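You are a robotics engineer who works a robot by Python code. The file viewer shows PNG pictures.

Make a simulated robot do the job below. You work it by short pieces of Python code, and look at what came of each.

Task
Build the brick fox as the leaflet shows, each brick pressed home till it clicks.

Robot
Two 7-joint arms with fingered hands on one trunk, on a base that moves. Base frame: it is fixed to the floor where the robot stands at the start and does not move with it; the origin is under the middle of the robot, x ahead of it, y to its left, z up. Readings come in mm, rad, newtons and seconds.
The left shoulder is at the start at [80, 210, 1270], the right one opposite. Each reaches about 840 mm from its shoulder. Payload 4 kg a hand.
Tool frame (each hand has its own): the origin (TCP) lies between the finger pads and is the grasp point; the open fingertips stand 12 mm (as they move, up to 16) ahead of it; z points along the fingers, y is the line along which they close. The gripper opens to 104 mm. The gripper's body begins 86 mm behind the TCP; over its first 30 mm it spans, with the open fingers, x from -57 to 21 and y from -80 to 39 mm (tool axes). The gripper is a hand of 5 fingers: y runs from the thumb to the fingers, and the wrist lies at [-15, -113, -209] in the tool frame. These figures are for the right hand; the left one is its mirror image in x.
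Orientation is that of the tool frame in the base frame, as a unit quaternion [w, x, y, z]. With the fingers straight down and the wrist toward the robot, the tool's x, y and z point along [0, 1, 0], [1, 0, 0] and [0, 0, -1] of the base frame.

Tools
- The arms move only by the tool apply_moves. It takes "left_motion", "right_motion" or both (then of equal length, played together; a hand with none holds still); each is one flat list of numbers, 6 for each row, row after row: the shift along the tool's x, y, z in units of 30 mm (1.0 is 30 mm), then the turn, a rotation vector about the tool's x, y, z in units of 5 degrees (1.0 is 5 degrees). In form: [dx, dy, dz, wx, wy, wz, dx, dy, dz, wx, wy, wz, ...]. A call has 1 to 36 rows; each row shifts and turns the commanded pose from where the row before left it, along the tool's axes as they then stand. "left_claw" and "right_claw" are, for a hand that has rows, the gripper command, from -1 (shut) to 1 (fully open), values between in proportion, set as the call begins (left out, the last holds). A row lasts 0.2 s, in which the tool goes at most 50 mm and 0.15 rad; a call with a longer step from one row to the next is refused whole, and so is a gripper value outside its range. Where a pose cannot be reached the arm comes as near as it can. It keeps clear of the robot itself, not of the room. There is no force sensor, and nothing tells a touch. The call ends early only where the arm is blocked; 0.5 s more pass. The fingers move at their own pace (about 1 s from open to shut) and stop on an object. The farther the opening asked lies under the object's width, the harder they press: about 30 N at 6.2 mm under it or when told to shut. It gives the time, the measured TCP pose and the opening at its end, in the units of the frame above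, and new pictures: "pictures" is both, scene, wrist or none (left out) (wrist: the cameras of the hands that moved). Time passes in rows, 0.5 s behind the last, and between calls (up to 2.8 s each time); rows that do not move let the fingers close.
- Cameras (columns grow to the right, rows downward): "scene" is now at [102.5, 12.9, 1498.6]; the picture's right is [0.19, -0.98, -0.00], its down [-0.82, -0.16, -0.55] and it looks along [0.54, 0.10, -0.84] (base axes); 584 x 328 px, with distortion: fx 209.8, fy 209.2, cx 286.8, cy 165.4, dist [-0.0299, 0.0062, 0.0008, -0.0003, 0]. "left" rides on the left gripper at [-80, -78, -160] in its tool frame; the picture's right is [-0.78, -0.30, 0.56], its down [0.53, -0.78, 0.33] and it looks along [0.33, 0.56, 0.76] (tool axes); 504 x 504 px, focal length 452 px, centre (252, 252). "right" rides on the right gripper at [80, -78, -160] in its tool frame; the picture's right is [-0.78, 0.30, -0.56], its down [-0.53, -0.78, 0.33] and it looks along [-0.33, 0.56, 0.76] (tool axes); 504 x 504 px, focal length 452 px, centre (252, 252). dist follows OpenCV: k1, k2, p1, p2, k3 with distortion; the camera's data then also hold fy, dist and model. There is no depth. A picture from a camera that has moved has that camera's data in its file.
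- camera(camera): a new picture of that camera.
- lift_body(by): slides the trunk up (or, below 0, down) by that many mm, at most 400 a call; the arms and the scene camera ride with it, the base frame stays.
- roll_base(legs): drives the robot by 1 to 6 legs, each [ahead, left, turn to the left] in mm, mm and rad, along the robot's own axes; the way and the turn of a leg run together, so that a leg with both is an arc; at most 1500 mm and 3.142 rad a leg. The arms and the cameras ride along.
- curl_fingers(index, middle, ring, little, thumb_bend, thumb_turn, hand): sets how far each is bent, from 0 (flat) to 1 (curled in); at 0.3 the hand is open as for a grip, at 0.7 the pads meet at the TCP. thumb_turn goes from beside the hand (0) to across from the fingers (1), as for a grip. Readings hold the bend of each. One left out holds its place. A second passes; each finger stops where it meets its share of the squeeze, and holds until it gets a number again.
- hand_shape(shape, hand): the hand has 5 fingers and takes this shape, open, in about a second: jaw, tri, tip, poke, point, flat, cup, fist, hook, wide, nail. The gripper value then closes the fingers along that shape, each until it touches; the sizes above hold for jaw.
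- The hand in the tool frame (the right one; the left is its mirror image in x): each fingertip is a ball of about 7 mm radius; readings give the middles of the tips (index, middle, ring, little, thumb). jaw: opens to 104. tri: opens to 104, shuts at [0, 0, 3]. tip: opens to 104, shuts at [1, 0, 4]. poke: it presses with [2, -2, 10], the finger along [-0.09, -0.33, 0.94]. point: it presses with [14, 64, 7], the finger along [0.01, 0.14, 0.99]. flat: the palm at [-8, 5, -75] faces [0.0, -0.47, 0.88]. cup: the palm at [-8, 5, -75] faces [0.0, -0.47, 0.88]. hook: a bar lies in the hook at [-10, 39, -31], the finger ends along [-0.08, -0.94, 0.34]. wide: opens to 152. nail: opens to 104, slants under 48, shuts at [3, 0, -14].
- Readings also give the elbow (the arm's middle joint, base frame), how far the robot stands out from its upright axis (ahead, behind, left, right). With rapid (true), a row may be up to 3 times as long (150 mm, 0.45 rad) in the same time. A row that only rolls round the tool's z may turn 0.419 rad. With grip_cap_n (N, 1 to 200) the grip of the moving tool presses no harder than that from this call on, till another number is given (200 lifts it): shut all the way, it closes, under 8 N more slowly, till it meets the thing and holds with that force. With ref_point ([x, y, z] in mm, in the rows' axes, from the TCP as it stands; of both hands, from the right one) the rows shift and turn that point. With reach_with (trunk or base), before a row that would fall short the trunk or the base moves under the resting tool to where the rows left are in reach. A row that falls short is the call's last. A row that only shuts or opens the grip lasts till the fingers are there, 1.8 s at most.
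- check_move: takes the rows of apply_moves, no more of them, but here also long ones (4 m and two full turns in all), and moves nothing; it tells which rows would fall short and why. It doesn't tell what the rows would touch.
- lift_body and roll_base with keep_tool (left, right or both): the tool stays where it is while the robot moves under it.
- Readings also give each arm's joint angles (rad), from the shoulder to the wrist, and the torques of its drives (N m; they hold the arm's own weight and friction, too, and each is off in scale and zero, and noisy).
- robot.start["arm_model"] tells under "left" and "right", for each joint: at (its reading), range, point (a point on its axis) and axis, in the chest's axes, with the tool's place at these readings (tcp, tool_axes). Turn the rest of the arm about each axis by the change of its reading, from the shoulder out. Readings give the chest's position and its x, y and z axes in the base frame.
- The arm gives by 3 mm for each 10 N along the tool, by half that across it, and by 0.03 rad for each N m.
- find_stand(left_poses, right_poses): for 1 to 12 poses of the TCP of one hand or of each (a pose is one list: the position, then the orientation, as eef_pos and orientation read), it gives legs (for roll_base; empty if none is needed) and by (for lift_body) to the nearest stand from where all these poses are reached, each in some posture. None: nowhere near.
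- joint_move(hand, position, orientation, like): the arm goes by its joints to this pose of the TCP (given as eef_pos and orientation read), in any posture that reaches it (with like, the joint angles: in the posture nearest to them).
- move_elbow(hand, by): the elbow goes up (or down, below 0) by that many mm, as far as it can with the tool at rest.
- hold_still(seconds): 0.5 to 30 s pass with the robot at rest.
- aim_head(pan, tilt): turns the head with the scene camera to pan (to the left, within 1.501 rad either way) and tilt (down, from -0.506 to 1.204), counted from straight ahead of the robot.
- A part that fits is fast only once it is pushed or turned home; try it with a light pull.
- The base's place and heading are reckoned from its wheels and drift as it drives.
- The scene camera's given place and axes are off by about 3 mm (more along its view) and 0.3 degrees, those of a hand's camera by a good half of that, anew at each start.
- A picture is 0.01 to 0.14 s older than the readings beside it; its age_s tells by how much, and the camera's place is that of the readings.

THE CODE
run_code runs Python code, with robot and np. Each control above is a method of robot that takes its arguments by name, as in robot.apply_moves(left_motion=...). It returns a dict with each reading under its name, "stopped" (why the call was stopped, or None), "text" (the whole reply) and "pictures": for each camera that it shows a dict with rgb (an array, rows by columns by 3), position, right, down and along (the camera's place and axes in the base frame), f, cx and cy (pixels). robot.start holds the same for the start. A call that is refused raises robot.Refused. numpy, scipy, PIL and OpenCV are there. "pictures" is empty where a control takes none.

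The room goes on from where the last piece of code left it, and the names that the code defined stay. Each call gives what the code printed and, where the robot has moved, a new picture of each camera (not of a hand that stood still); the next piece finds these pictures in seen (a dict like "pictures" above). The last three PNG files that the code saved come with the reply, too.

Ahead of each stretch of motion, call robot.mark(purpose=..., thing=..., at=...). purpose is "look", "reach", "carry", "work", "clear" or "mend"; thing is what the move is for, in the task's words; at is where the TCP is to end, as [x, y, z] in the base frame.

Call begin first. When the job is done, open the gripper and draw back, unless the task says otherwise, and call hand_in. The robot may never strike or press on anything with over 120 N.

Request:
begin()

```text
The code runs in /workdir/runs/start0.
t: 0.0
left_eef_pos: [587.2, 167.8, 1057.1]
left_orientation: [-0.001, 0.707, 0.707, -0.001]
left_finger_gap: 103.6
left_shape: jaw
left_bend: [0.3, 0.3, 0.3, 0.3, 0.3, 0.97]
left_fingertips: [[-6.3, 57.9, 3.0], [11.3, 59.1, 4.4], [28.3, 59.6, -0.7], [43.2, 57.7, -18.7], [-0.8, -58.1, 1.7]]
left_joint angles: [-0.04, 0.768, -0.038, 1.592, -0.019, -1.714, 0.066]
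left_joint torques: [-0.07, 11.26, 0.69, 4.88, -0.2, 1.15, 0.0]
left_elbow: [273.9, 204.1, 1040.9]
right_eef_pos: [364.0, -224.1, 1037.4]
right_orientation: [0.0, 0.708, 0.707, 0.0]
right_finger_gap: 103.5
right_shape: jaw
right_bend: [0.3, 0.3, 0.3, 0.3, 0.3, 0.97]
right_fingertips: [[5.8, 57.4, 2.8], [-11.0, 59.0, 3.9], [-27.3, 58.4, -0.4], [-42.8, 56.4, -18.7], [-0.1, -59.3, 1.6]]
right_joint angles: [-0.021, 0.225, 0.213, 2.429, 0.084, -2.012, -0.141]
right_joint torques: [-0.05, 5.1, -0.18, 3.24, 0.15, 0.8, -0.02]
right_elbow: [127.3, -205.8, 974.9]
trunk travel left (down, up): [-645.0, 195.0]
robot x, y, heading: [3.7, 3.7, 0.002]
stands out: [662.0, 270.0, 277.0, 288.0]
chest position: [3.4, -0.3, 1271.2]
chest axes: [[1.0, 0.0, -0.0023], [0.0, 1.0, 0.0001], [0.0023, -0.0001, 1.0]]
head pan, tilt: [0.188, 0.99]
at 0 s; pictures: scene, right, left
```

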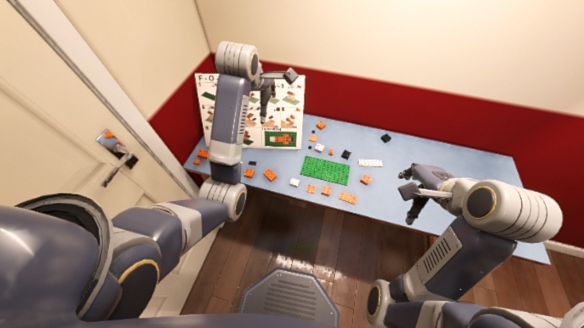

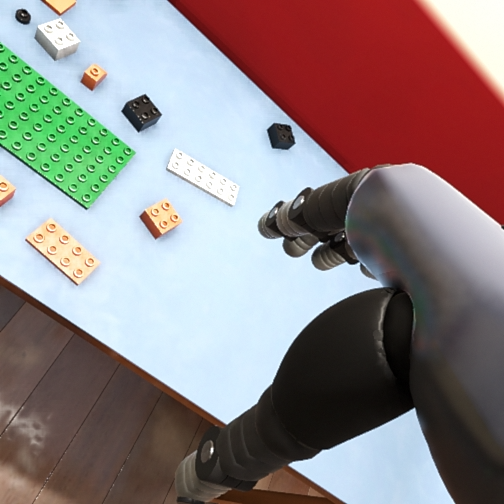

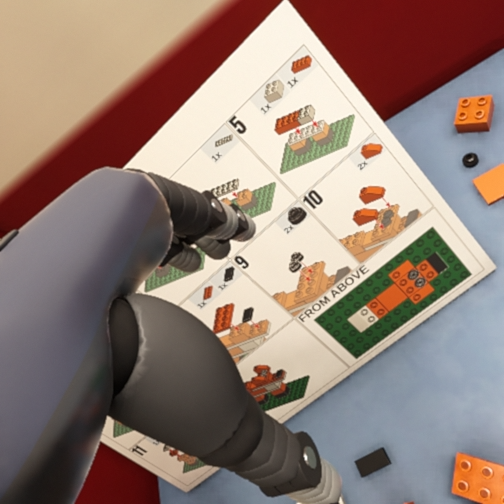

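```python
import numpy as np, cv2, os
from PIL import Image
print(robot.start.keys())
for k,v in robot.start['pictures'].items():
    print(k,{a:(b if a!='rgb' else b.shape) for a,b in v.items()})
print(robot.start['arm_model'])
print(os.getcwd(), os.listdir('.'))
def save(img,name,scale=1,crop=None):
    a=img
    if crop is not None:
        x0,y0,x1,y1=crop; a=a[y0:y1,x0:x1]
    a=cv2.resize(a,None,fx=scale,fy=scale,interpolation=cv2.INTER_CUBIC)
    Image.fromarray(a).save(name)
P=robot.start['pictures']
save(P['scene']['rgb'],'s.png',4,(170,40,450,230))
save(P['left']['rgb'],'l.png',2.5)
save(P['right']['rgb'],'r.png',2.5)
```

```text
dict_keys(['stopped', 'text', 't', 'left_eef_pos', 'left_orientation', 'left_finger_gap', 'left_shape', 'left_bend', 'left_fingertips', 'left_joint angles', 'left_joint torques', 'left_elbow', 'right_eef_pos', 'right_orientation', 'right_finger_gap', 'right_shape', 'right_bend', 'right_fingertips', 'right_joint angles', 'right_joint torques', 'right_elbow', 'trunk travel left (down, up)', 'robot x, y, heading', 'stands out', 'chest position', 'chest axes', 'head pan, tilt', 'pictures', 'arm_model'])
scene {'position': array([ 102.5,   12.9, 1498.6]), 'right': array([ 1.868e-01, -9.824e-01, -5.000e-04]), 'down': array([-0.8226, -0.1561, -0.5467]), 'along': array([ 0.537 ,  0.1025, -0.8373]), 'f': 209.8, 'cx': 286.8, 'cy': 165.4, 'fy': 209.2, 'dist': array([-0.0299,  0.0062,  0.0008, -0.0003,  0.    ]), 'model': 'radial', 'age_s': 0.036, 'rgb': (328, 584, 3)}
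right {'position': array([ 285.3, -144. , 1197.4]), 'right': array([ 0.2964, -0.7755,  0.5573]), 'down': array([-0.7768, -0.5353, -0.3317]), 'along': array([ 0.5555, -0.3347, -0.7611]), 'f': 451.7, 'cx': 252.0, 'cy': 252.0, 'age_s': 0.035, 'rgb': (504, 504, 3)}
left {'position': array([ 509.8,   87.4, 1216.3]), 'right': array([-0.2964, -0.7763, -0.5564]), 'down': array([-0.7774,  0.5345, -0.3318]), 'along': array([ 0.5549,  0.3341, -0.7619]), 'f': 451.7, 'cx': 252.0, 'cy': 252.0, 'age_s': 0.019, 'rgb': (504, 504, 3)}
{'left': {'at': [-0.03979, 0.76794, -0.0384, 1.59209, -0.01955, -1.71444, 0.06702], 'range': [[-1.8675, 1.8675], [-1.15192, 2.16421], [-2.56563, 2.56563], [0.03491, 2.56563], [-2.86234, 2.86234], [-2.00713, 2.00713], [-3.00197, 3.00197]], 'point': [[76.9, 210.1, 70.3], [77.0, 210.1, 0.3], [139.7, 207.6, -64.3], [271.5, 203.1, -229.0], [324.5, 197.4, -146.7], [467.3, 183.8, -1.7], [509.6, 183.8, -57.4]], 'axis': [[-0.0023, 0.0001, 1.0], [-0.0398, -0.9992, 0.0], [-0.6958, 0.0277, 0.7177], [-0.0673, -0.9974, -0.0267], [-0.7002, 0.0663, -0.7109], [-0.0534, -0.9978, -0.0404], [-0.6044, 0.0001, 0.7967]], 'slides': [False, False, False, False, False, False, False], 'tcp': [581.5, 168.8, -210.5], 'tool_axes': [[0.0, 1.0, -0.0001], [1.0, 0.0, 0.0032], [0.0032, -0.0001, -1.0]]}, 'right': {'at': [-0.02025, 0.22445, 0.21206, 2.43037, 0.08325, -2.01219, -0.14102], 'range': [[-1.8675, 1.8675], [-1.15192, 2.16421], [-2.56563, 2.56563], [0.03491, 2.56563], [-2.86234, 2.86234], [-2.00713, 2.00713], [-3.00197, 3.00197]], 'point': [[76.9, -209.9, 70.3], [77.0, -209.9, 0.3], [97.3, -209.5, -87.4], [125.3, -204.7, -296.4], [151.5, -214.2, -202.4], [244.2, -240.3, -22.5], [286.5, -240.3, -78.3]], 'axis': [[0.0023, -0.0001, -1.0], [0.0203, -0.9998, 0.0001], [0.2247, 0.0044, -0.9744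], [-0.1852, -0.9816, -0.0472], [0.4543, -0.1281, 0.8816], [-0.1121, -0.99, -0.0861], [0.605, 0.0007, -0.7962]], 'slides': [False, False, False, False, False, False, False], 'tcp': [358.5, -225.1, -231.3], 'tool_axes': [[0.0001, 1.0, 0.001], [1.0, -0.0002, 0.004], [0.004, 0.001, -1.0]]}}
/workdir/runs/start0 ['now.json', '.link', '.new', '.mark', '.shown', 'printed.txt', 'pics']
at 0 s; pictures: s.png, l.png, r.png
```

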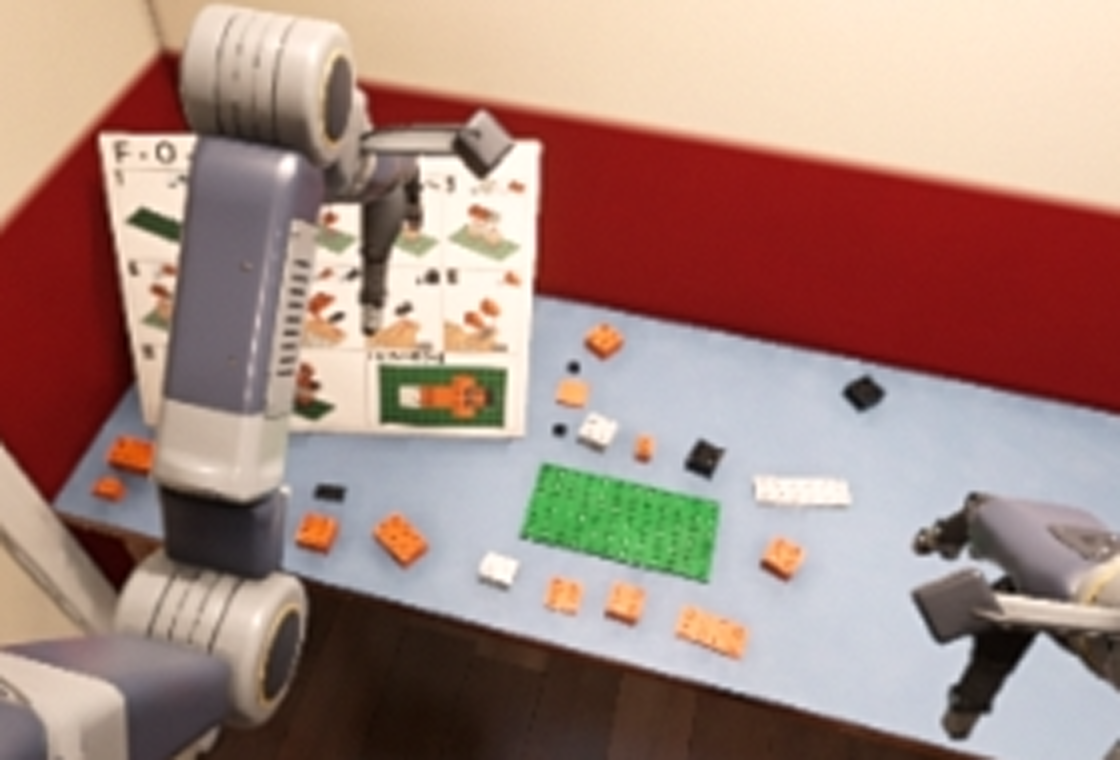

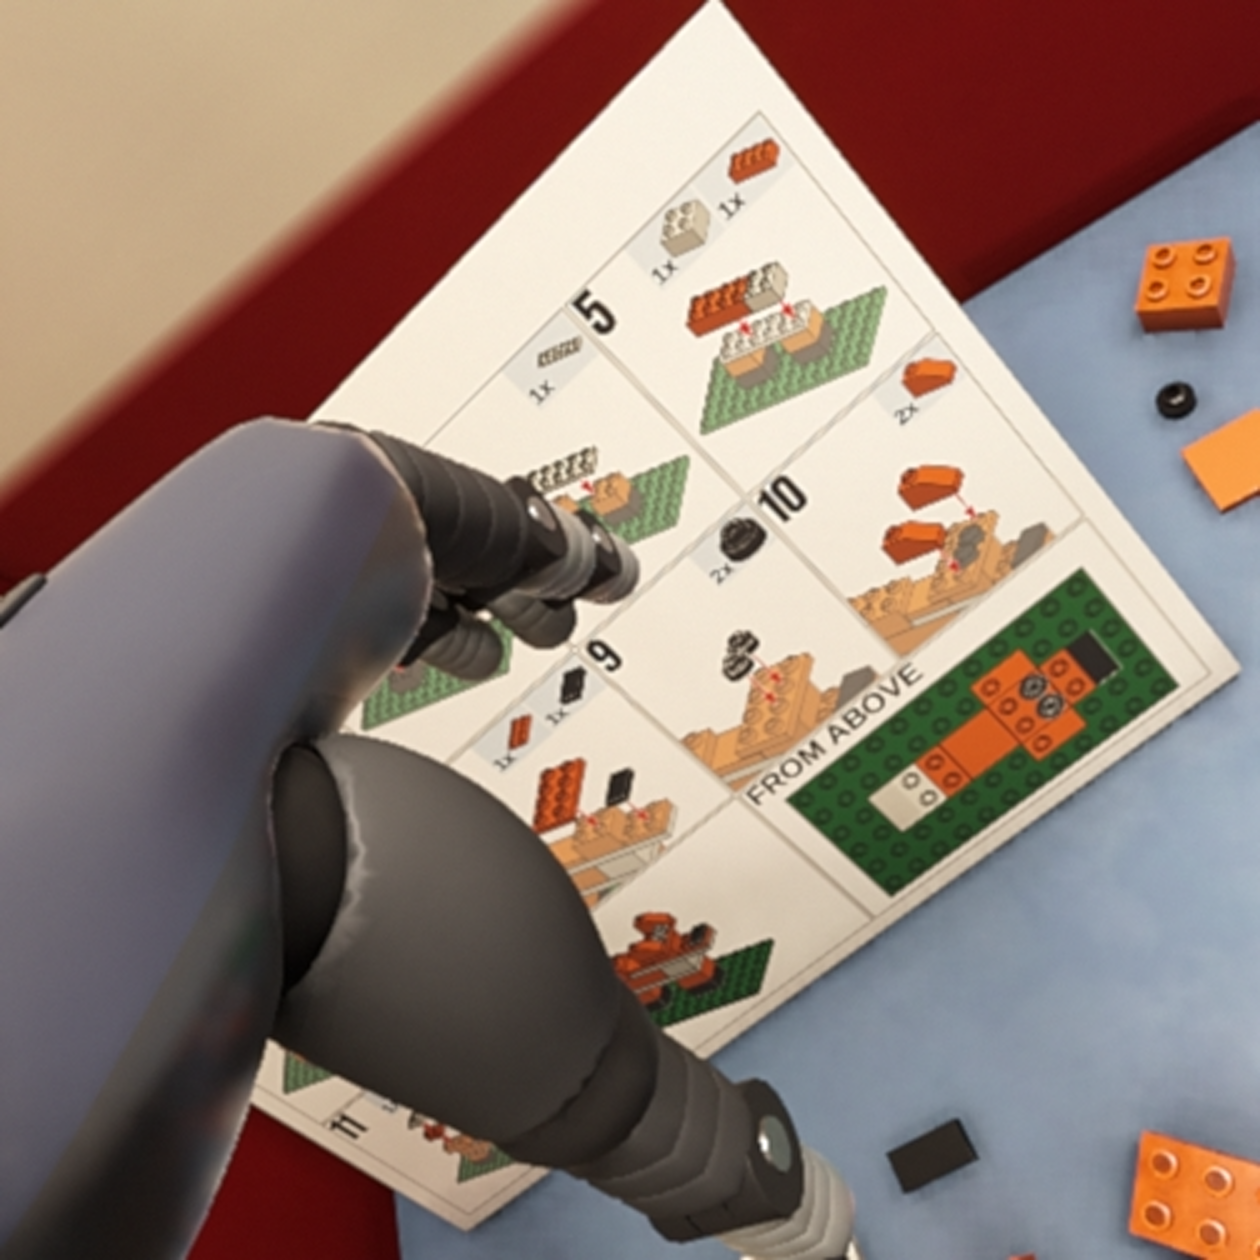

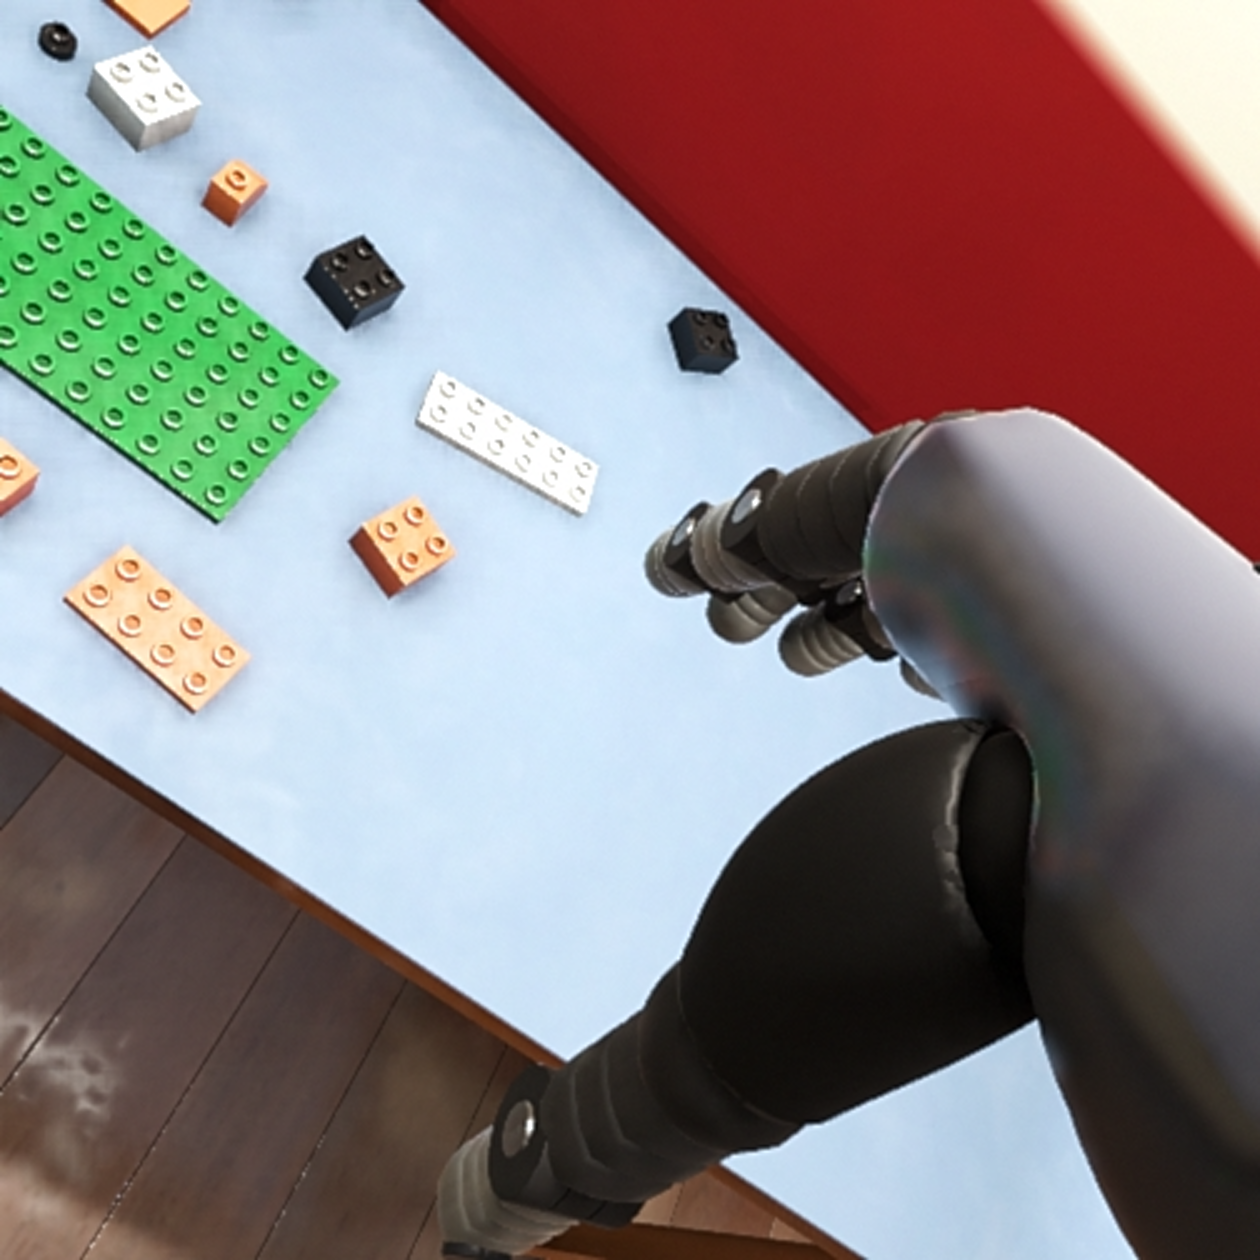

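```python
from scipy.spatial.transform import Rotation as Rot
from scipy.optimize import least_squares
def camR(c):
    R=np.array([c['right'],c['down'],c['along']],float)
    U,_,Vt=np.linalg.svd(R); return U@Vt
def Kmat(c): return np.array([[c['f'],0,c['cx']],[0,c.get('fy',c['f']),c['cy']],[0,0,1.]])
def proj(c,X):
    X=np.asarray(X,float); sh=X.shape[:-1]; X=X.reshape(-1,3)
    Y=(X-c['position'])@camR(c).T
    x=Y[:,0]/Y[:,2]; y=Y[:,1]/Y[:,2]
    if 'dist' in c and c['dist'] is not None:
        k1,k2,p1,p2,k3=c['dist']; r2=x*x+y*y; rad=1+k1*r2+k2*r2**2+k3*r2**3
        x,y=x*rad+2*p1*x*y+p2*(r2+2*x*x), y*rad+p1*(r2+2*y*y)+2*p2*x*y
    return np.stack([c['f']*x+c['cx'],c.get('fy',c['f'])*y+c['cy']],-1).reshape(sh+(2,))
def ray(c,uv):
    uv=np.asarray(uv,float).reshape(-1,1,2)
    d=c.get('dist',None)
    n=cv2.undistortPoints(uv,Kmat(c),np.array(d) if d is not None else None).reshape(-1,2)
    v=np.c_[n,np.ones(len(n))]@camR(c)
    return v/np.linalg.norm(v,axis=1,keepdims=True)
def onz(c,uv,z):
    v=ray(c,uv); t=(z-c['position'][2])/v[:,2]
    return np.squeeze(c['position']+v*t[:,None])
def tri(obs):
    A=np.zeros((3,3));b=np.zeros(3)
    for c,uv in obs:
        v=ray(c,uv)[0]; M=np.eye(3)-np.outer(v,v); A+=M; b+=M@c['position']
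    X=np.linalg.solve(A,b)
    return X,[np.round(proj(c,X)-np.array(uv),1) for c,uv in obs]
S,L,R_=P['scene'],P['left'],P['right']
def sp(x,y): return ((x+.5)/4-.5+170,(y+.5)/4-.5+40)
def wp(x,y): return ((x+.5)/2.5-.5,(y+.5)/2.5-.5)
print(tri([(S,sp(719,501)),(R_,wp(339,381))]))
print(tri([(S,sp(709,582)),(R_,wp(218,520))]))
print(tri([(S,sp(741,658)),(R_,wp(195,712))]))
print(tri([(S,sp(573,367)),(L,wp(1176,399))]))
print(tri([(S,sp(330,492)),(L,wp(932,1155))]))
print('leaflet',tri([(S,sp(542,142)),(L,wp(716,-3))]),tri([(S,sp(524,436)),(L,wp(1241,667))]))
```

```text
(array([ 617.28043084, -152.28243905,  774.1572519 ]), [array([-0.1,  0.1]), array([ 0.5, -0.4])])
(array([ 516.49768049, -143.49595617,  783.25793508]), [array([ 0. , -0.3]), array([-0.6,  1. ])])
(array([ 444.90717965, -175.46979606,  779.34336144]), [array([-0.1, -0.4]), array([-0.2,  1.6])])
(array([769.44699476,  18.71605151, 779.41266829]), [array([-0.1,  0. ]), array([ 0.2, -0.4])])
(array([558.54468718, 247.37292276, 766.07054502]), [array([0.3, 0.1]), array([-1.2,  0.4])])
leaflet (array([ 831.66038097,   79.78166814, 1014.73079629]), [array([0. , 0.9]), array([-3. , -3.3])]) (array([660.92908213,  59.03974754, 778.22310918]), [array([-0.1,  0. ]), array([ 0.4, -0.4])])
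at 0 s; pictures: none, as the robot has not moved
```

```python
def leaf_pts(p):
    O=p[:3]; R=Rot.from_rotvec(p[3:6]).as_matrix(); W,H=p[6:8]
    u,v=R[:,0],R[:,1]
    return dict(BL=O,BR=O+W*u,TL=O+H*v,TR=O+W*u+H*v),u,v
obs=[(S,'TL',sp(100,134)),(S,'TR',sp(542,142)),(S,'BR',sp(524,436)),(L,'BL',wp(470,1230)),(L,'BR',wp(1241,667)),(L,'TR',wp(716,-3))]
def res(p):
    d,_,_=leaf_pts(p); return np.concatenate([proj(c,d[k])-np.array(uv) for c,k,uv in obs])
u0=np.array([0.2,-1,0]);u0/=np.linalg.norm(u0);v0=np.array([.57,.1,.8]);v0-=u0*(u0@v0);v0/=np.linalg.norm(v0)
r=least_squares(res,np.r_[600,480,775,Rot.from_matrix(np.c_[u0,v0,np.cross(u0,v0)]).as_rotvec(),420,297])
LP=r.x; print(leaf_pts(LP),LP[6:],np.round(r.fun,1))
def rect_leaf(c,ppm=3,box=None,LPx=None):
    LPx=LP if LPx is None else LPx
    d,u,v=leaf_pts(LPx); W,H=LPx[6:8]
    x0,y0,x1,y1=box or (0,0,W,H)
    xs=np.arange(x0,x1,1/ppm); ys=np.arange(y0,y1,1/ppm)
    X=d['TL']+xs[None,:,None]*u-ys[:,None,None]*v
    m=proj(c,X).astype(np.float32)
    return cv2.remap(c['rgb'],m[...,0],m[...,1],cv2.INTER_LANCZOS4)
Image.fromarray(rect_leaf(L,3.5)).save('l.png')
Image.fromarray(rect_leaf(S,3)).save('s.png')
def rect_top(c,z,box,ppm=2):
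    x0,x1,y0,y1=box
    xs=np.arange(x1,x0,-1/ppm); ys=np.arange(y1,y0,-1/ppm)
    X=np.stack(np.broadcast_arrays(xs[:,None],ys[None,:],z),-1).astype(float)
    m=proj(c,X).astype(np.float32)
    return cv2.remap(c['rgb'],m[...,0],m[...,1],cv2.INTER_CUBIC)
Image.fromarray(rect_top(S,775,(350,950,-500,650),1.3)).save('t.png')
```

```text
({'BL': array([607.30267235, 472.09616479, 763.09233623]), 'BR': array([665.64642973,  58.84104236, 764.27931878]), 'TL': array([ 750.28592883,  493.03499456, 1025.01551035]), 'TR': array([ 808.62968621,   79.77987214, 1026.2024929 ])}, array([ 0.13979408, -0.99017651,  0.00284406]), array([0.47797665, 0.06999611, 0.87557916])) [417.35500376 299.14276753] [ 0.5  1.4 -0.6  1.7 -0.1  1.1 -0.2  0.  -0.2  0.  -0.2 -0.6]
at 0 s; pictures: l.png, s.png, t.png
```

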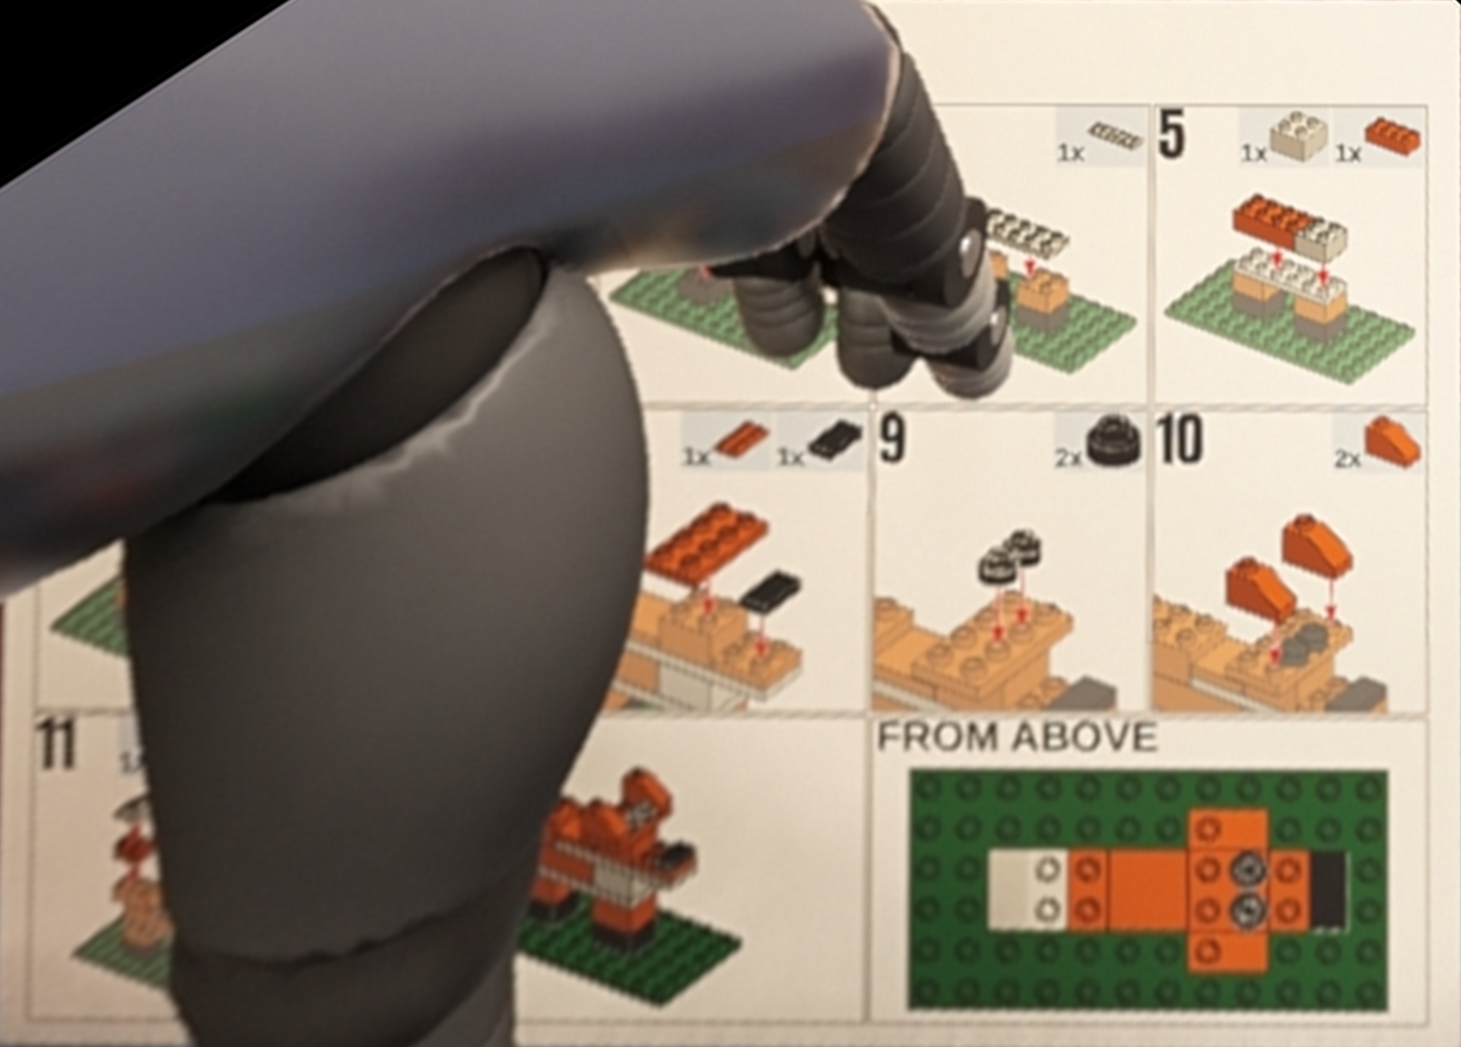

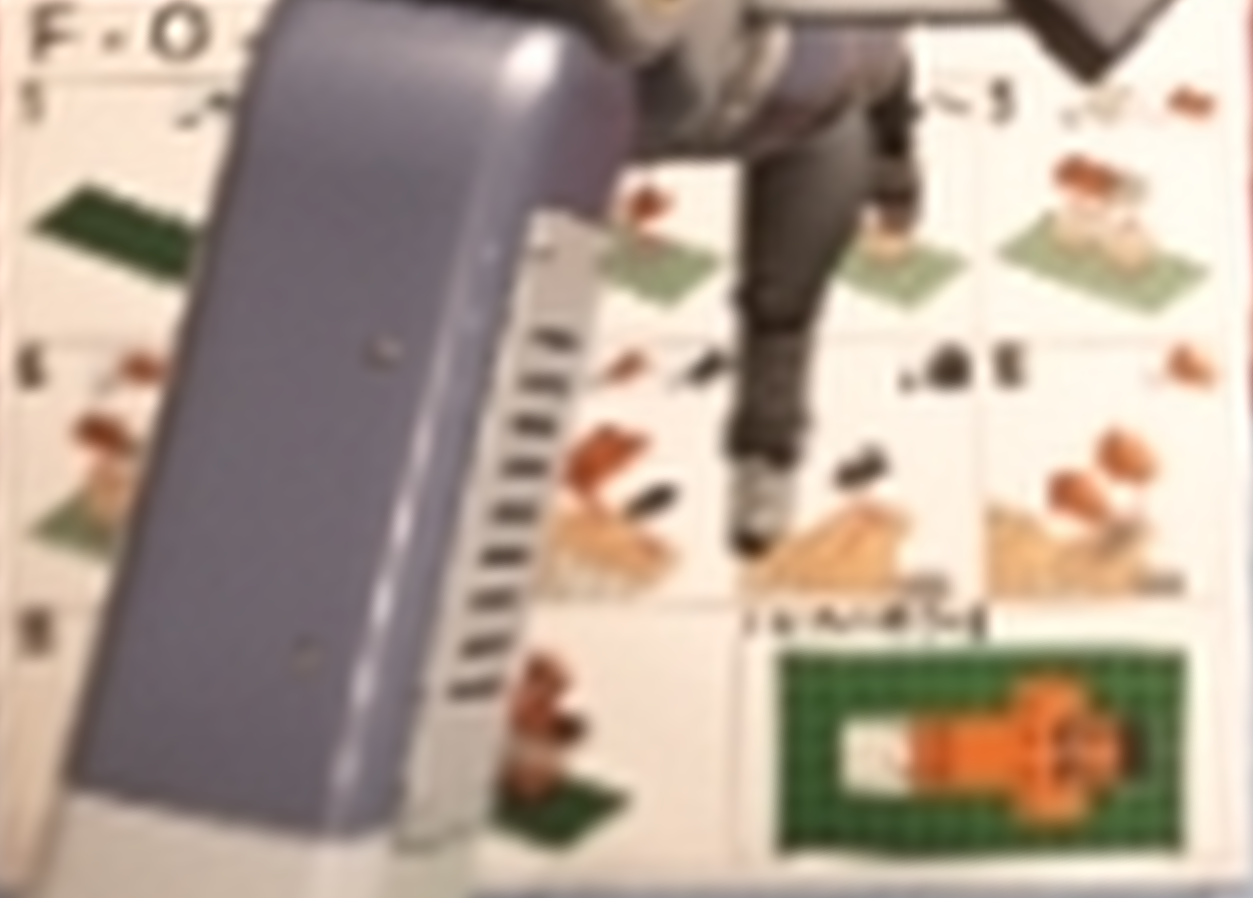

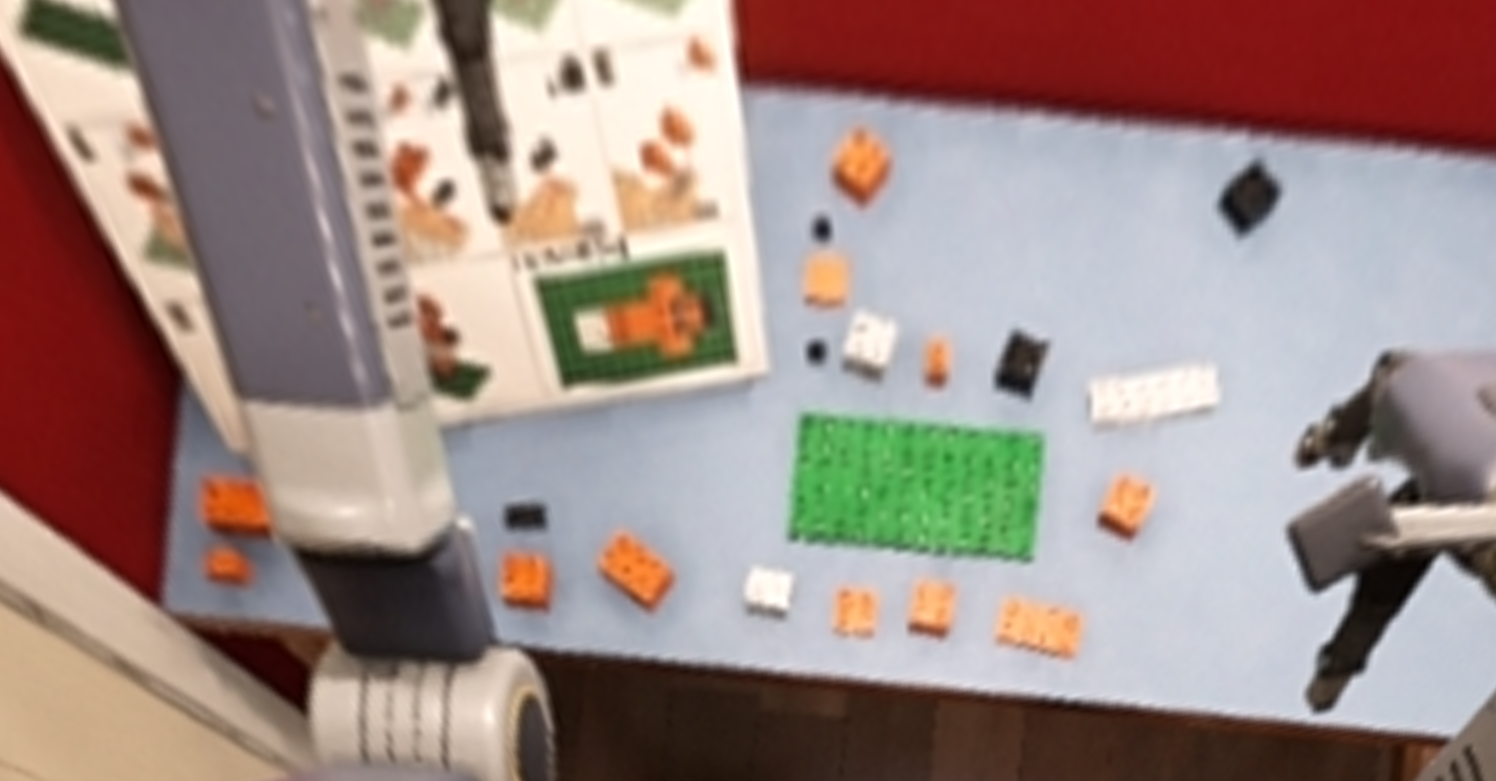

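```python
from scipy.spatial.transform import Slerp
def q2R(q): return Rot.from_quat([q[1],q[2],q[3],q[0]]).as_matrix()
def R2q(R):
    x,y,z,w=Rot.from_matrix(R).as_quat(); return [w,x,y,z]
R0=np.array([[0,1,0],[1,0,0],[0,0,-1.]]).T
def Rz(a): return Rot.from_euler('z',a,degrees=True).as_matrix()
def Rdown(yaw=0,pitch=0,roll=0):
    # pitch>0: fingers lean forward (toward tool +y); roll about tool y
    return Rz(yaw)@R0@Rot.from_euler('x',-pitch,degrees=True).as_matrix()@Rot.from_euler('y',roll,degrees=True).as_matrix()
def pose(r,h): return np.array(r[h+'_eef_pos'],float),q2R(r[h+'_orientation'])
CAM={}
for h in('left','right'):
    p,R=pose(robot.start,h); c=P[h]
    CAM[h]=(R.T@(c['position']-p),camR(c)@R); print(h,CAM[h])
def simcam(h,p,R):
    t,Rc=CAM[h]; M=Rc@R.T
    return dict(position=p+R@t,right=M[0],down=M[1],along=M[2],f=451.7,cx=252.,cy=252.)
mask=np.zeros((504,504),np.uint8)
cv2.fillPoly(mask,[np.array([(0,225),(105,160),(165,168),(260,215),(255,250),(205,275),(200,310),(265,410),(320,430),(350,504),(240,504),(105,425),(80,504),(0,504)])],1)
d,u,v=leaf_pts(LP); n=np.cross(u,v)
uu,vv=np.meshgrid(np.linspace(10,250,25),np.linspace(35,290,25))
G=d['TL']+uu[...,None]*u-vv[...,None]*v
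best=[]
rng=np.random.default_rng(0)
for i in range(30000):
    p=np.array([rng.uniform(430,600),rng.uniform(200,400),rng.uniform(900,1100)]);yaw=rng.uniform(-10,45);pi=rng.uniform(0,40)
    R=Rdown(yaw,pi); w=p+R@np.array([15,-113,-209])
    if w[1]>330 or n@(p+R@[0,60,10]-d['BL'])<70: continue
    c=simcam('left',p,R); m=proj(c,G); ok=(m>3).all(-1)&(m<500).all(-1)
    mi=np.clip(m,0,503).astype(int); ok&=mask[mi[...,1],mi[...,0]]==0
    area=np.linalg.norm(m[12,13]-m[12,11])/20*np.linalg.norm(m[13,12]-m[11,12])/21.2
    best.append((ok.mean()**4*area**.5,ok.mean(),area**.5,np.round(p),round(yaw),round(pi),np.round(w)))
best.sort(key=lambda x:-x[0])
for b in best[:10]: print(b)
print(onz(S,[(130,160),(105,140),(108,182)],1030))
```

```text
left (array([ -80.4       ,  -77.85004301, -158.98041012]), array([[-0.77631258, -0.29479812,  0.557165  ],
       [ 0.53450519, -0.77639061,  0.33394885],
       [ 0.33413018,  0.55705628,  0.76029292]]))
right (array([  79.9886833 ,  -78.81313688, -160.        ]), array([[-0.77512871,  0.2975163 , -0.55736841],
       [-0.53637227, -0.77608096,  0.33166719],
       [-0.33388662,  0.55604172,  0.76114213]]))
(np.float64(0.9218340120290522), np.float64(0.9952), np.float64(0.9397476718253875), array([ 507.,  223., 1048.]), 44, 9, array([ 392.,  133., 1236.]))
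(np.float64(0.9086587309267703), np.float64(0.976), np.float64(1.0013860411231454), array([ 536.,  244., 1035.]), 44, 10, array([ 419.,  153., 1221.]))
(np.float64(0.900244208479058), np.float64(0.9856), np.float64(0.9540201702872758), array([498., 206., 949.]), 42, 36, array([ 328.,   73., 1050.]))
(np.float64(0.8986756684010035), np.float64(0.992), np.float64(0.9280177751596952), array([ 491.,  205., 1006.]), 42, 24, array([ 341.,   90., 1150.]))
(np.float64(0.8980338124618328), np.float64(0.9952), np.float64(0.9154849717726483), array([ 491.,  259., 1095.]), 37, 2, array([ 387.,  200., 1301.]))
(np.float64(0.8951287497434753), np.float64(0.9888), np.float64(0.9363790210253419), array([ 460.,  248., 1051.]), 33, 13, array([ 320.,  176., 1230.]))
(np.float64(0.8932900127068226), np.float64(0.9808), np.float64(0.965318545298293), array([487., 210., 916.]), 41, 39, array([ 313.,   77., 1009.]))
(np.float64(0.892875348010841), np.float64(0.9856), np.float64(0.9462111319702301), array([488., 200., 943.]), 44, 35, array([ 325.,   65., 1050.]))
(np.float64(0.8920681709842075), np.float64(0.9872), np.float64(0.9392418975008442), array([ 455.,  234., 1032.]), 36, 16, array([ 310.,  149., 1201.]))
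(np.float64(0.8906309734846569), np.float64(0.9696), np.float64(1.0076909709345871), array([ 537.,  258., 1045.]), 41, 4, array([ 431.,  185., 1246.]))
[[ 340.28930986  498.23389089 1030.        ]
 [ 391.64455796  616.29453866 1030.        ]
 [ 266.84287083  514.50640826 1030.        ]]
at 0 s; pictures: none, as the robot has not moved
```

```python
import pickle,time
CMD={h:pose(robot.start,h) for h in('left','right')}
LAST={'r':robot.start}
LOG=[]   # (tag, hand, picture, reading)
def keep(r,tag):
    LAST['r']=r
    for k,c in r.get('pictures',{}).items():
        LOG.append(dict(tag=tag,cam=k,c=c,r={a:b for a,b in r.items() if a not in('pictures','arm_model')}))
keep(robot.start,'start')
def path_poses(start,wps,vmax=42.,wmax=0.125,blend=25.,ramp=2,nmin=1):
    """smooth path through waypoints [(p,R),...]; returns list of poses, one per row"""
    pts=[start]+list(wps)
    ps=np.array([p for p,_ in pts],float); Rs=Rot.from_matrix(np.array([R for _,R in pts]))
    seg=np.array([max(np.linalg.norm(ps[i+1]-ps[i])/vmax,(Rs[i].inv()*Rs[i+1]).magnitude()/wmax,1e-3) for i in range(len(pts)-1)])
    s=np.r_[0,np.cumsum(seg)]; T=s[-1]
    sl=Slerp(s,Rs)
    N=max(nmin,int(np.ceil(T+ (ramp if T>1.5 else 0))))
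    w=np.ones(N)
    for i in range(N):
        w[i]=min(1,(i+1)/(ramp+1),(N-i)/(ramp+1))
    while T*w.max()/w.sum()>1.02:
        N+=1; w=np.array([min(1,(i+1)/(ramp+1),(N-i)/(ramp+1)) for i in range(N)])
    ss=np.cumsum(w)/w.sum()*T
    out=[]
    for k,x in enumerate(ss):
        x=min(x,T); hw=min(blend/vmax,x,T-x)
        xs=np.clip(x+np.linspace(-hw,hw,9),0,T)
        p=np.array([np.interp(xs,s,ps[:,j]).mean() for j in range(3)])
        out.append((p,sl(x).as_matrix()))
    return out
def rows_of(start,poses):
    p,R=start; rows=[]
    for q,Q in poses:
        rows+=list(R.T@(q-p)/30.)+list(np.degrees(Rot.from_matrix(R.T@Q).as_rotvec())/5.)
        p,R=q,Q
    return [float(x) for x in rows]
def report(r,h):
    p,R=pose(r,h); cp,cR=CMD[h]
    print(h,'t',r['t'],'pos',p,'meas-cmd',np.round(p-cp,1),'rot deg',np.round(np.degrees(Rot.from_matrix(R@cR.T).as_rotvec()),2),'gap',r[h+'_finger_gap'],'stopped',r['stopped'])
def play(h,poses,claw=None,pics='wrist',tag='',quiet=False,**kw):
    rows=rows_of(CMD[h],poses)
    a={h+'_motion':rows}
    if claw is not None: a[h+'_claw']=float(claw)
    if pics: a['pictures']=pics
    r=robot.apply_moves(**a,**kw)
    CMD[h]=poses[-1]; keep(r,tag)
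    if not quiet or r['stopped']: report(r,h)
    if r['stopped']: print(r['text'])
    return r
def go(h,wps,claw=None,pics='wrist',tag='',vmax=42.,wmax=0.125,blend=25.,ramp=2,nmin=1,**kw):
    wps=[(np.array(p,float),R) for p,R in wps]
    return play(h,path_poses(CMD[h],wps,vmax,wmax,blend,ramp,nmin),claw,pics,tag,**kw)
def chk(h,wps):
    wps=[(np.array(p,float),R) for p,R in wps]
    r=robot.check_move(**{h+'_motion':rows_of(CMD[h],wps)}); print(r['text'])
tgt=([530,262,1030],Rdown(40,8))
chk('left',[tgt])
robot.mark(purpose='look',thing='leaflet',at=tgt[0])
r=go('left',[tgt],pics='both',tag='leaf2')
print(r['text'])
L2=r['pictures']['left'];S2=r['pictures']['scene']
Image.fromarray(rect_leaf(L2,4.5,(0,0,300,299))).save('l.png')
Image.fromarray(rect_top(S2,775,(350,950,-500,650),1.3)).save('t.png')
```

```text
every row is in reach
left fingertips at the last pose, as now bent (base frame): [[576.0, 296.0, 1036.0], [566.0, 309.0, 1035.0], [556.0, 323.0, 1039.0], [542.0, 330.0, 1057.0], [484.0, 226.0, 1020.0]]
left t 2.7 pos [ 528.7  263.3 1028.5] meas-cmd [-1.3  1.3 -1.5] rot deg [-0.    0.06  0.06] gap 103.5 stopped None
t: 2.7
left_eef_pos: [528.7, 263.3, 1028.5]
left_orientation: [0.029, 0.421, 0.904, 0.063]
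left_finger_gap: 103.5
left_shape: jaw
left_bend: [0.3, 0.3, 0.3, 0.3, 0.3, 0.97]
left_fingertips: [[-6.3, 57.9, 3.0], [11.3, 59.1, 4.4], [28.3, 59.6, -0.7], [43.2, 57.7, -18.7], [-0.8, -58.1, 1.7]]
left_joint angles: [-0.044, 0.504, -0.047, 1.838, -0.508, -1.709, 0.552]
left_joint torques: [0.14, 8.21, 0.42, 4.98, -0.63, 1.1, -0.04]
left_elbow: [204.5, 206.0, 997.3]
right_eef_pos: [363.9, -223.7, 1037.4]
right_orientation: [-0.001, 0.708, 0.707, 0.0]
right_finger_gap: 103.5
right_shape: jaw
right_bend: [0.3, 0.3, 0.3, 0.3, 0.3, 0.97]
right_fingertips: [[5.8, 57.4, 2.8], [-11.0, 59.0, 3.9], [-27.3, 58.4, -0.4], [-42.8, 56.4, -18.7], [-0.1, -59.3, 1.6]]
right_joint angles: [-0.021, 0.225, 0.211, 2.429, 0.082, -2.012, -0.14]
right_joint torques: [-0.11, 4.99, -0.27, 3.13, 0.15, 0.77, -0.02]
right_elbow: [127.3, -205.8, 974.9]
left joints allow a turn about the tool's z of: [4.189, -2.793]
trunk travel left (down, up): [-645.0, 195.0]
robot x, y, heading: [3.7, 3.7, 0.002]
stands out: [588.0, 270.0, 341.0, 288.0]
chest position: [3.0, -0.3, 1271.2]
chest axes: [[1.0, 0.0, -0.0021], [0.0, 1.0, 0.0001], [0.0021, -0.0001, 1.0]]
head pan, tilt: [0.188, 0.99]
at 3 s; pictures: scene, left, l.png, t.png
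```

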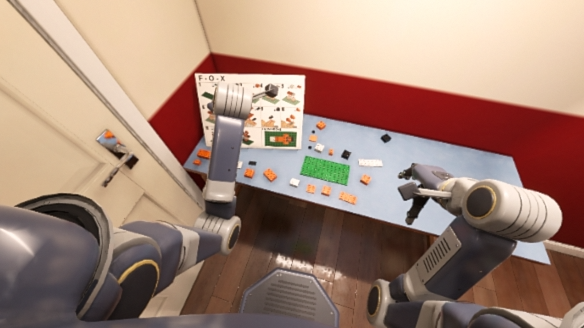

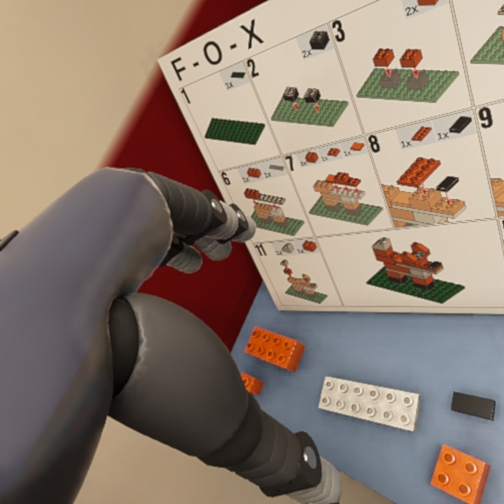

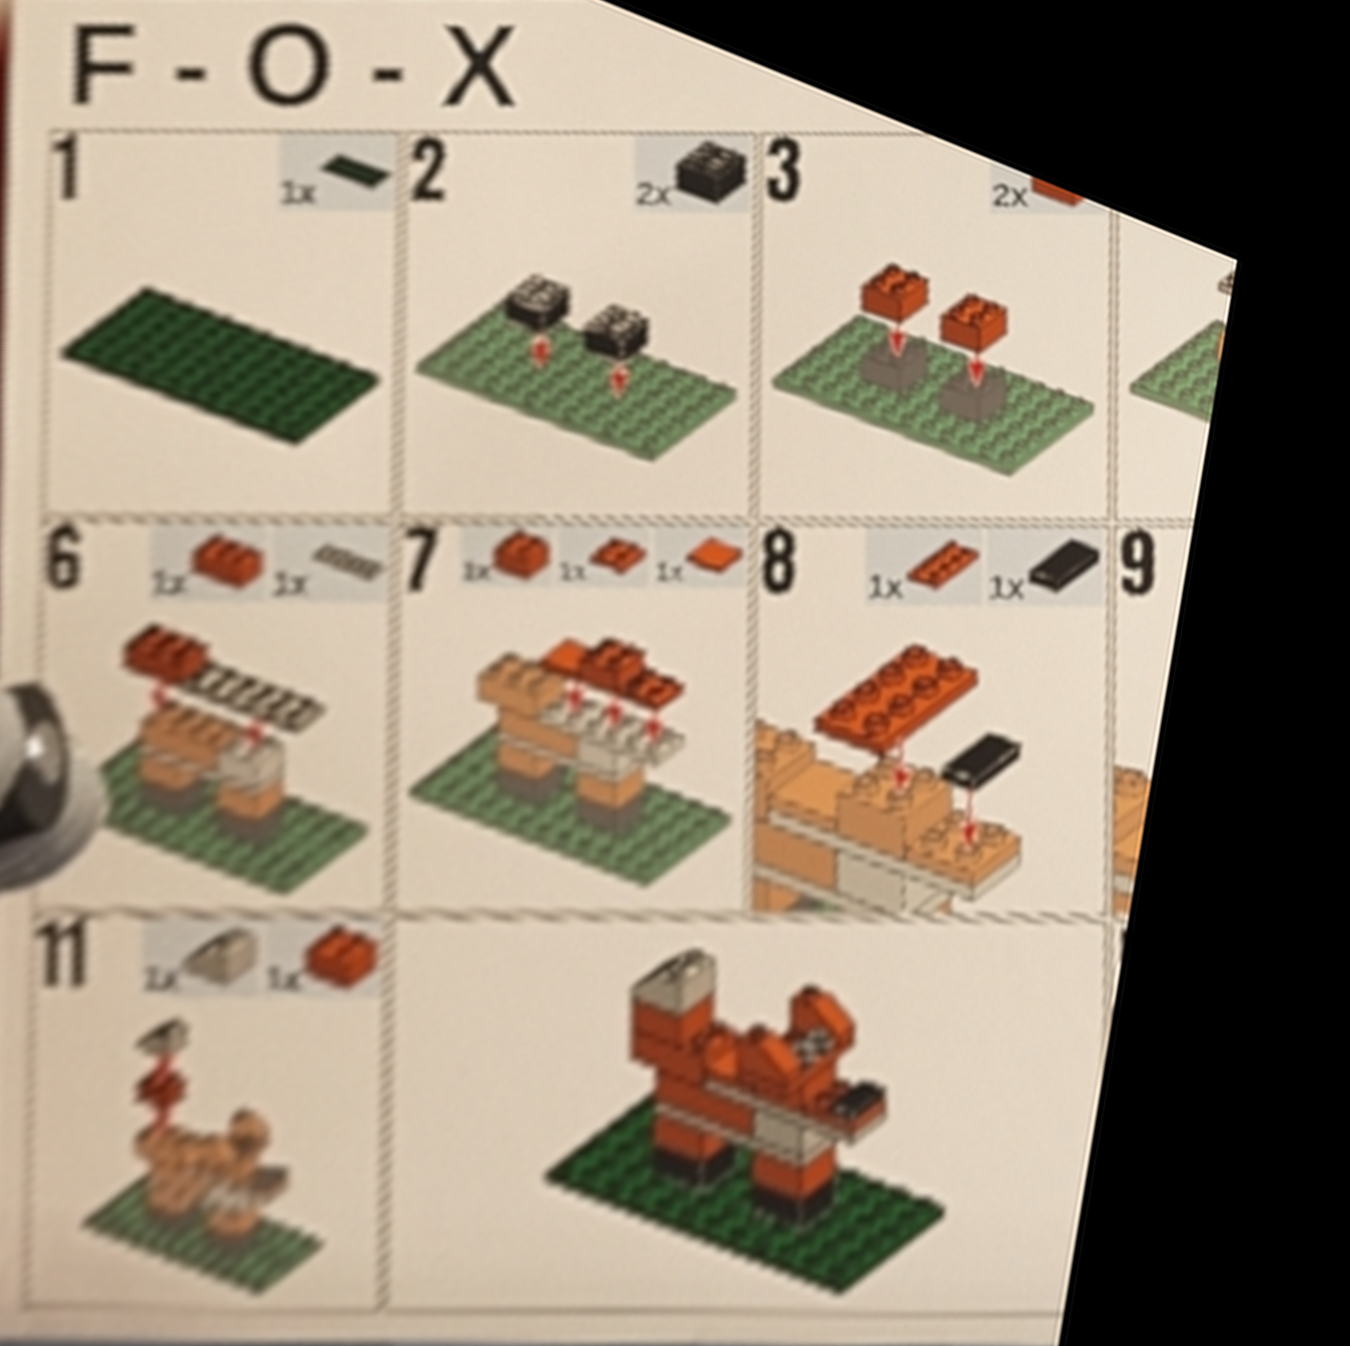

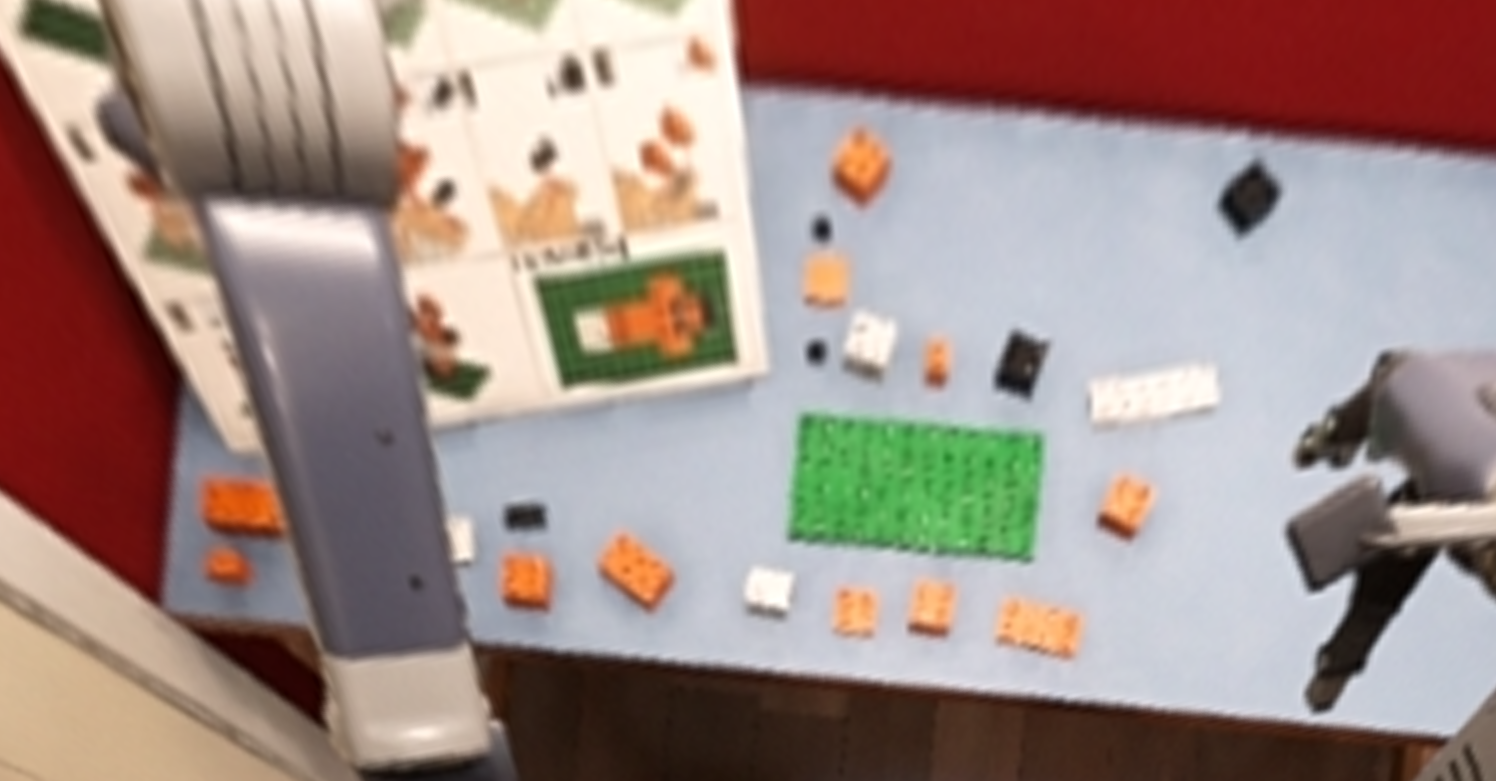

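```python
save(L2['rgb'],'l.png',5,(230,310,504,504))
save(R_['rgb'],'r.png',5,(0,0,260,290))
a=rect_leaf(L,7,(165,28,417,205)); Image.fromarray(a).save('a.png')
import scipy,sys; print(scipy.__version__, cv2.__version__, os.cpu_count())
```

```text
1.16.1 4.12.0 2
at 3 s; pictures: l.png, r.png, a.png
```

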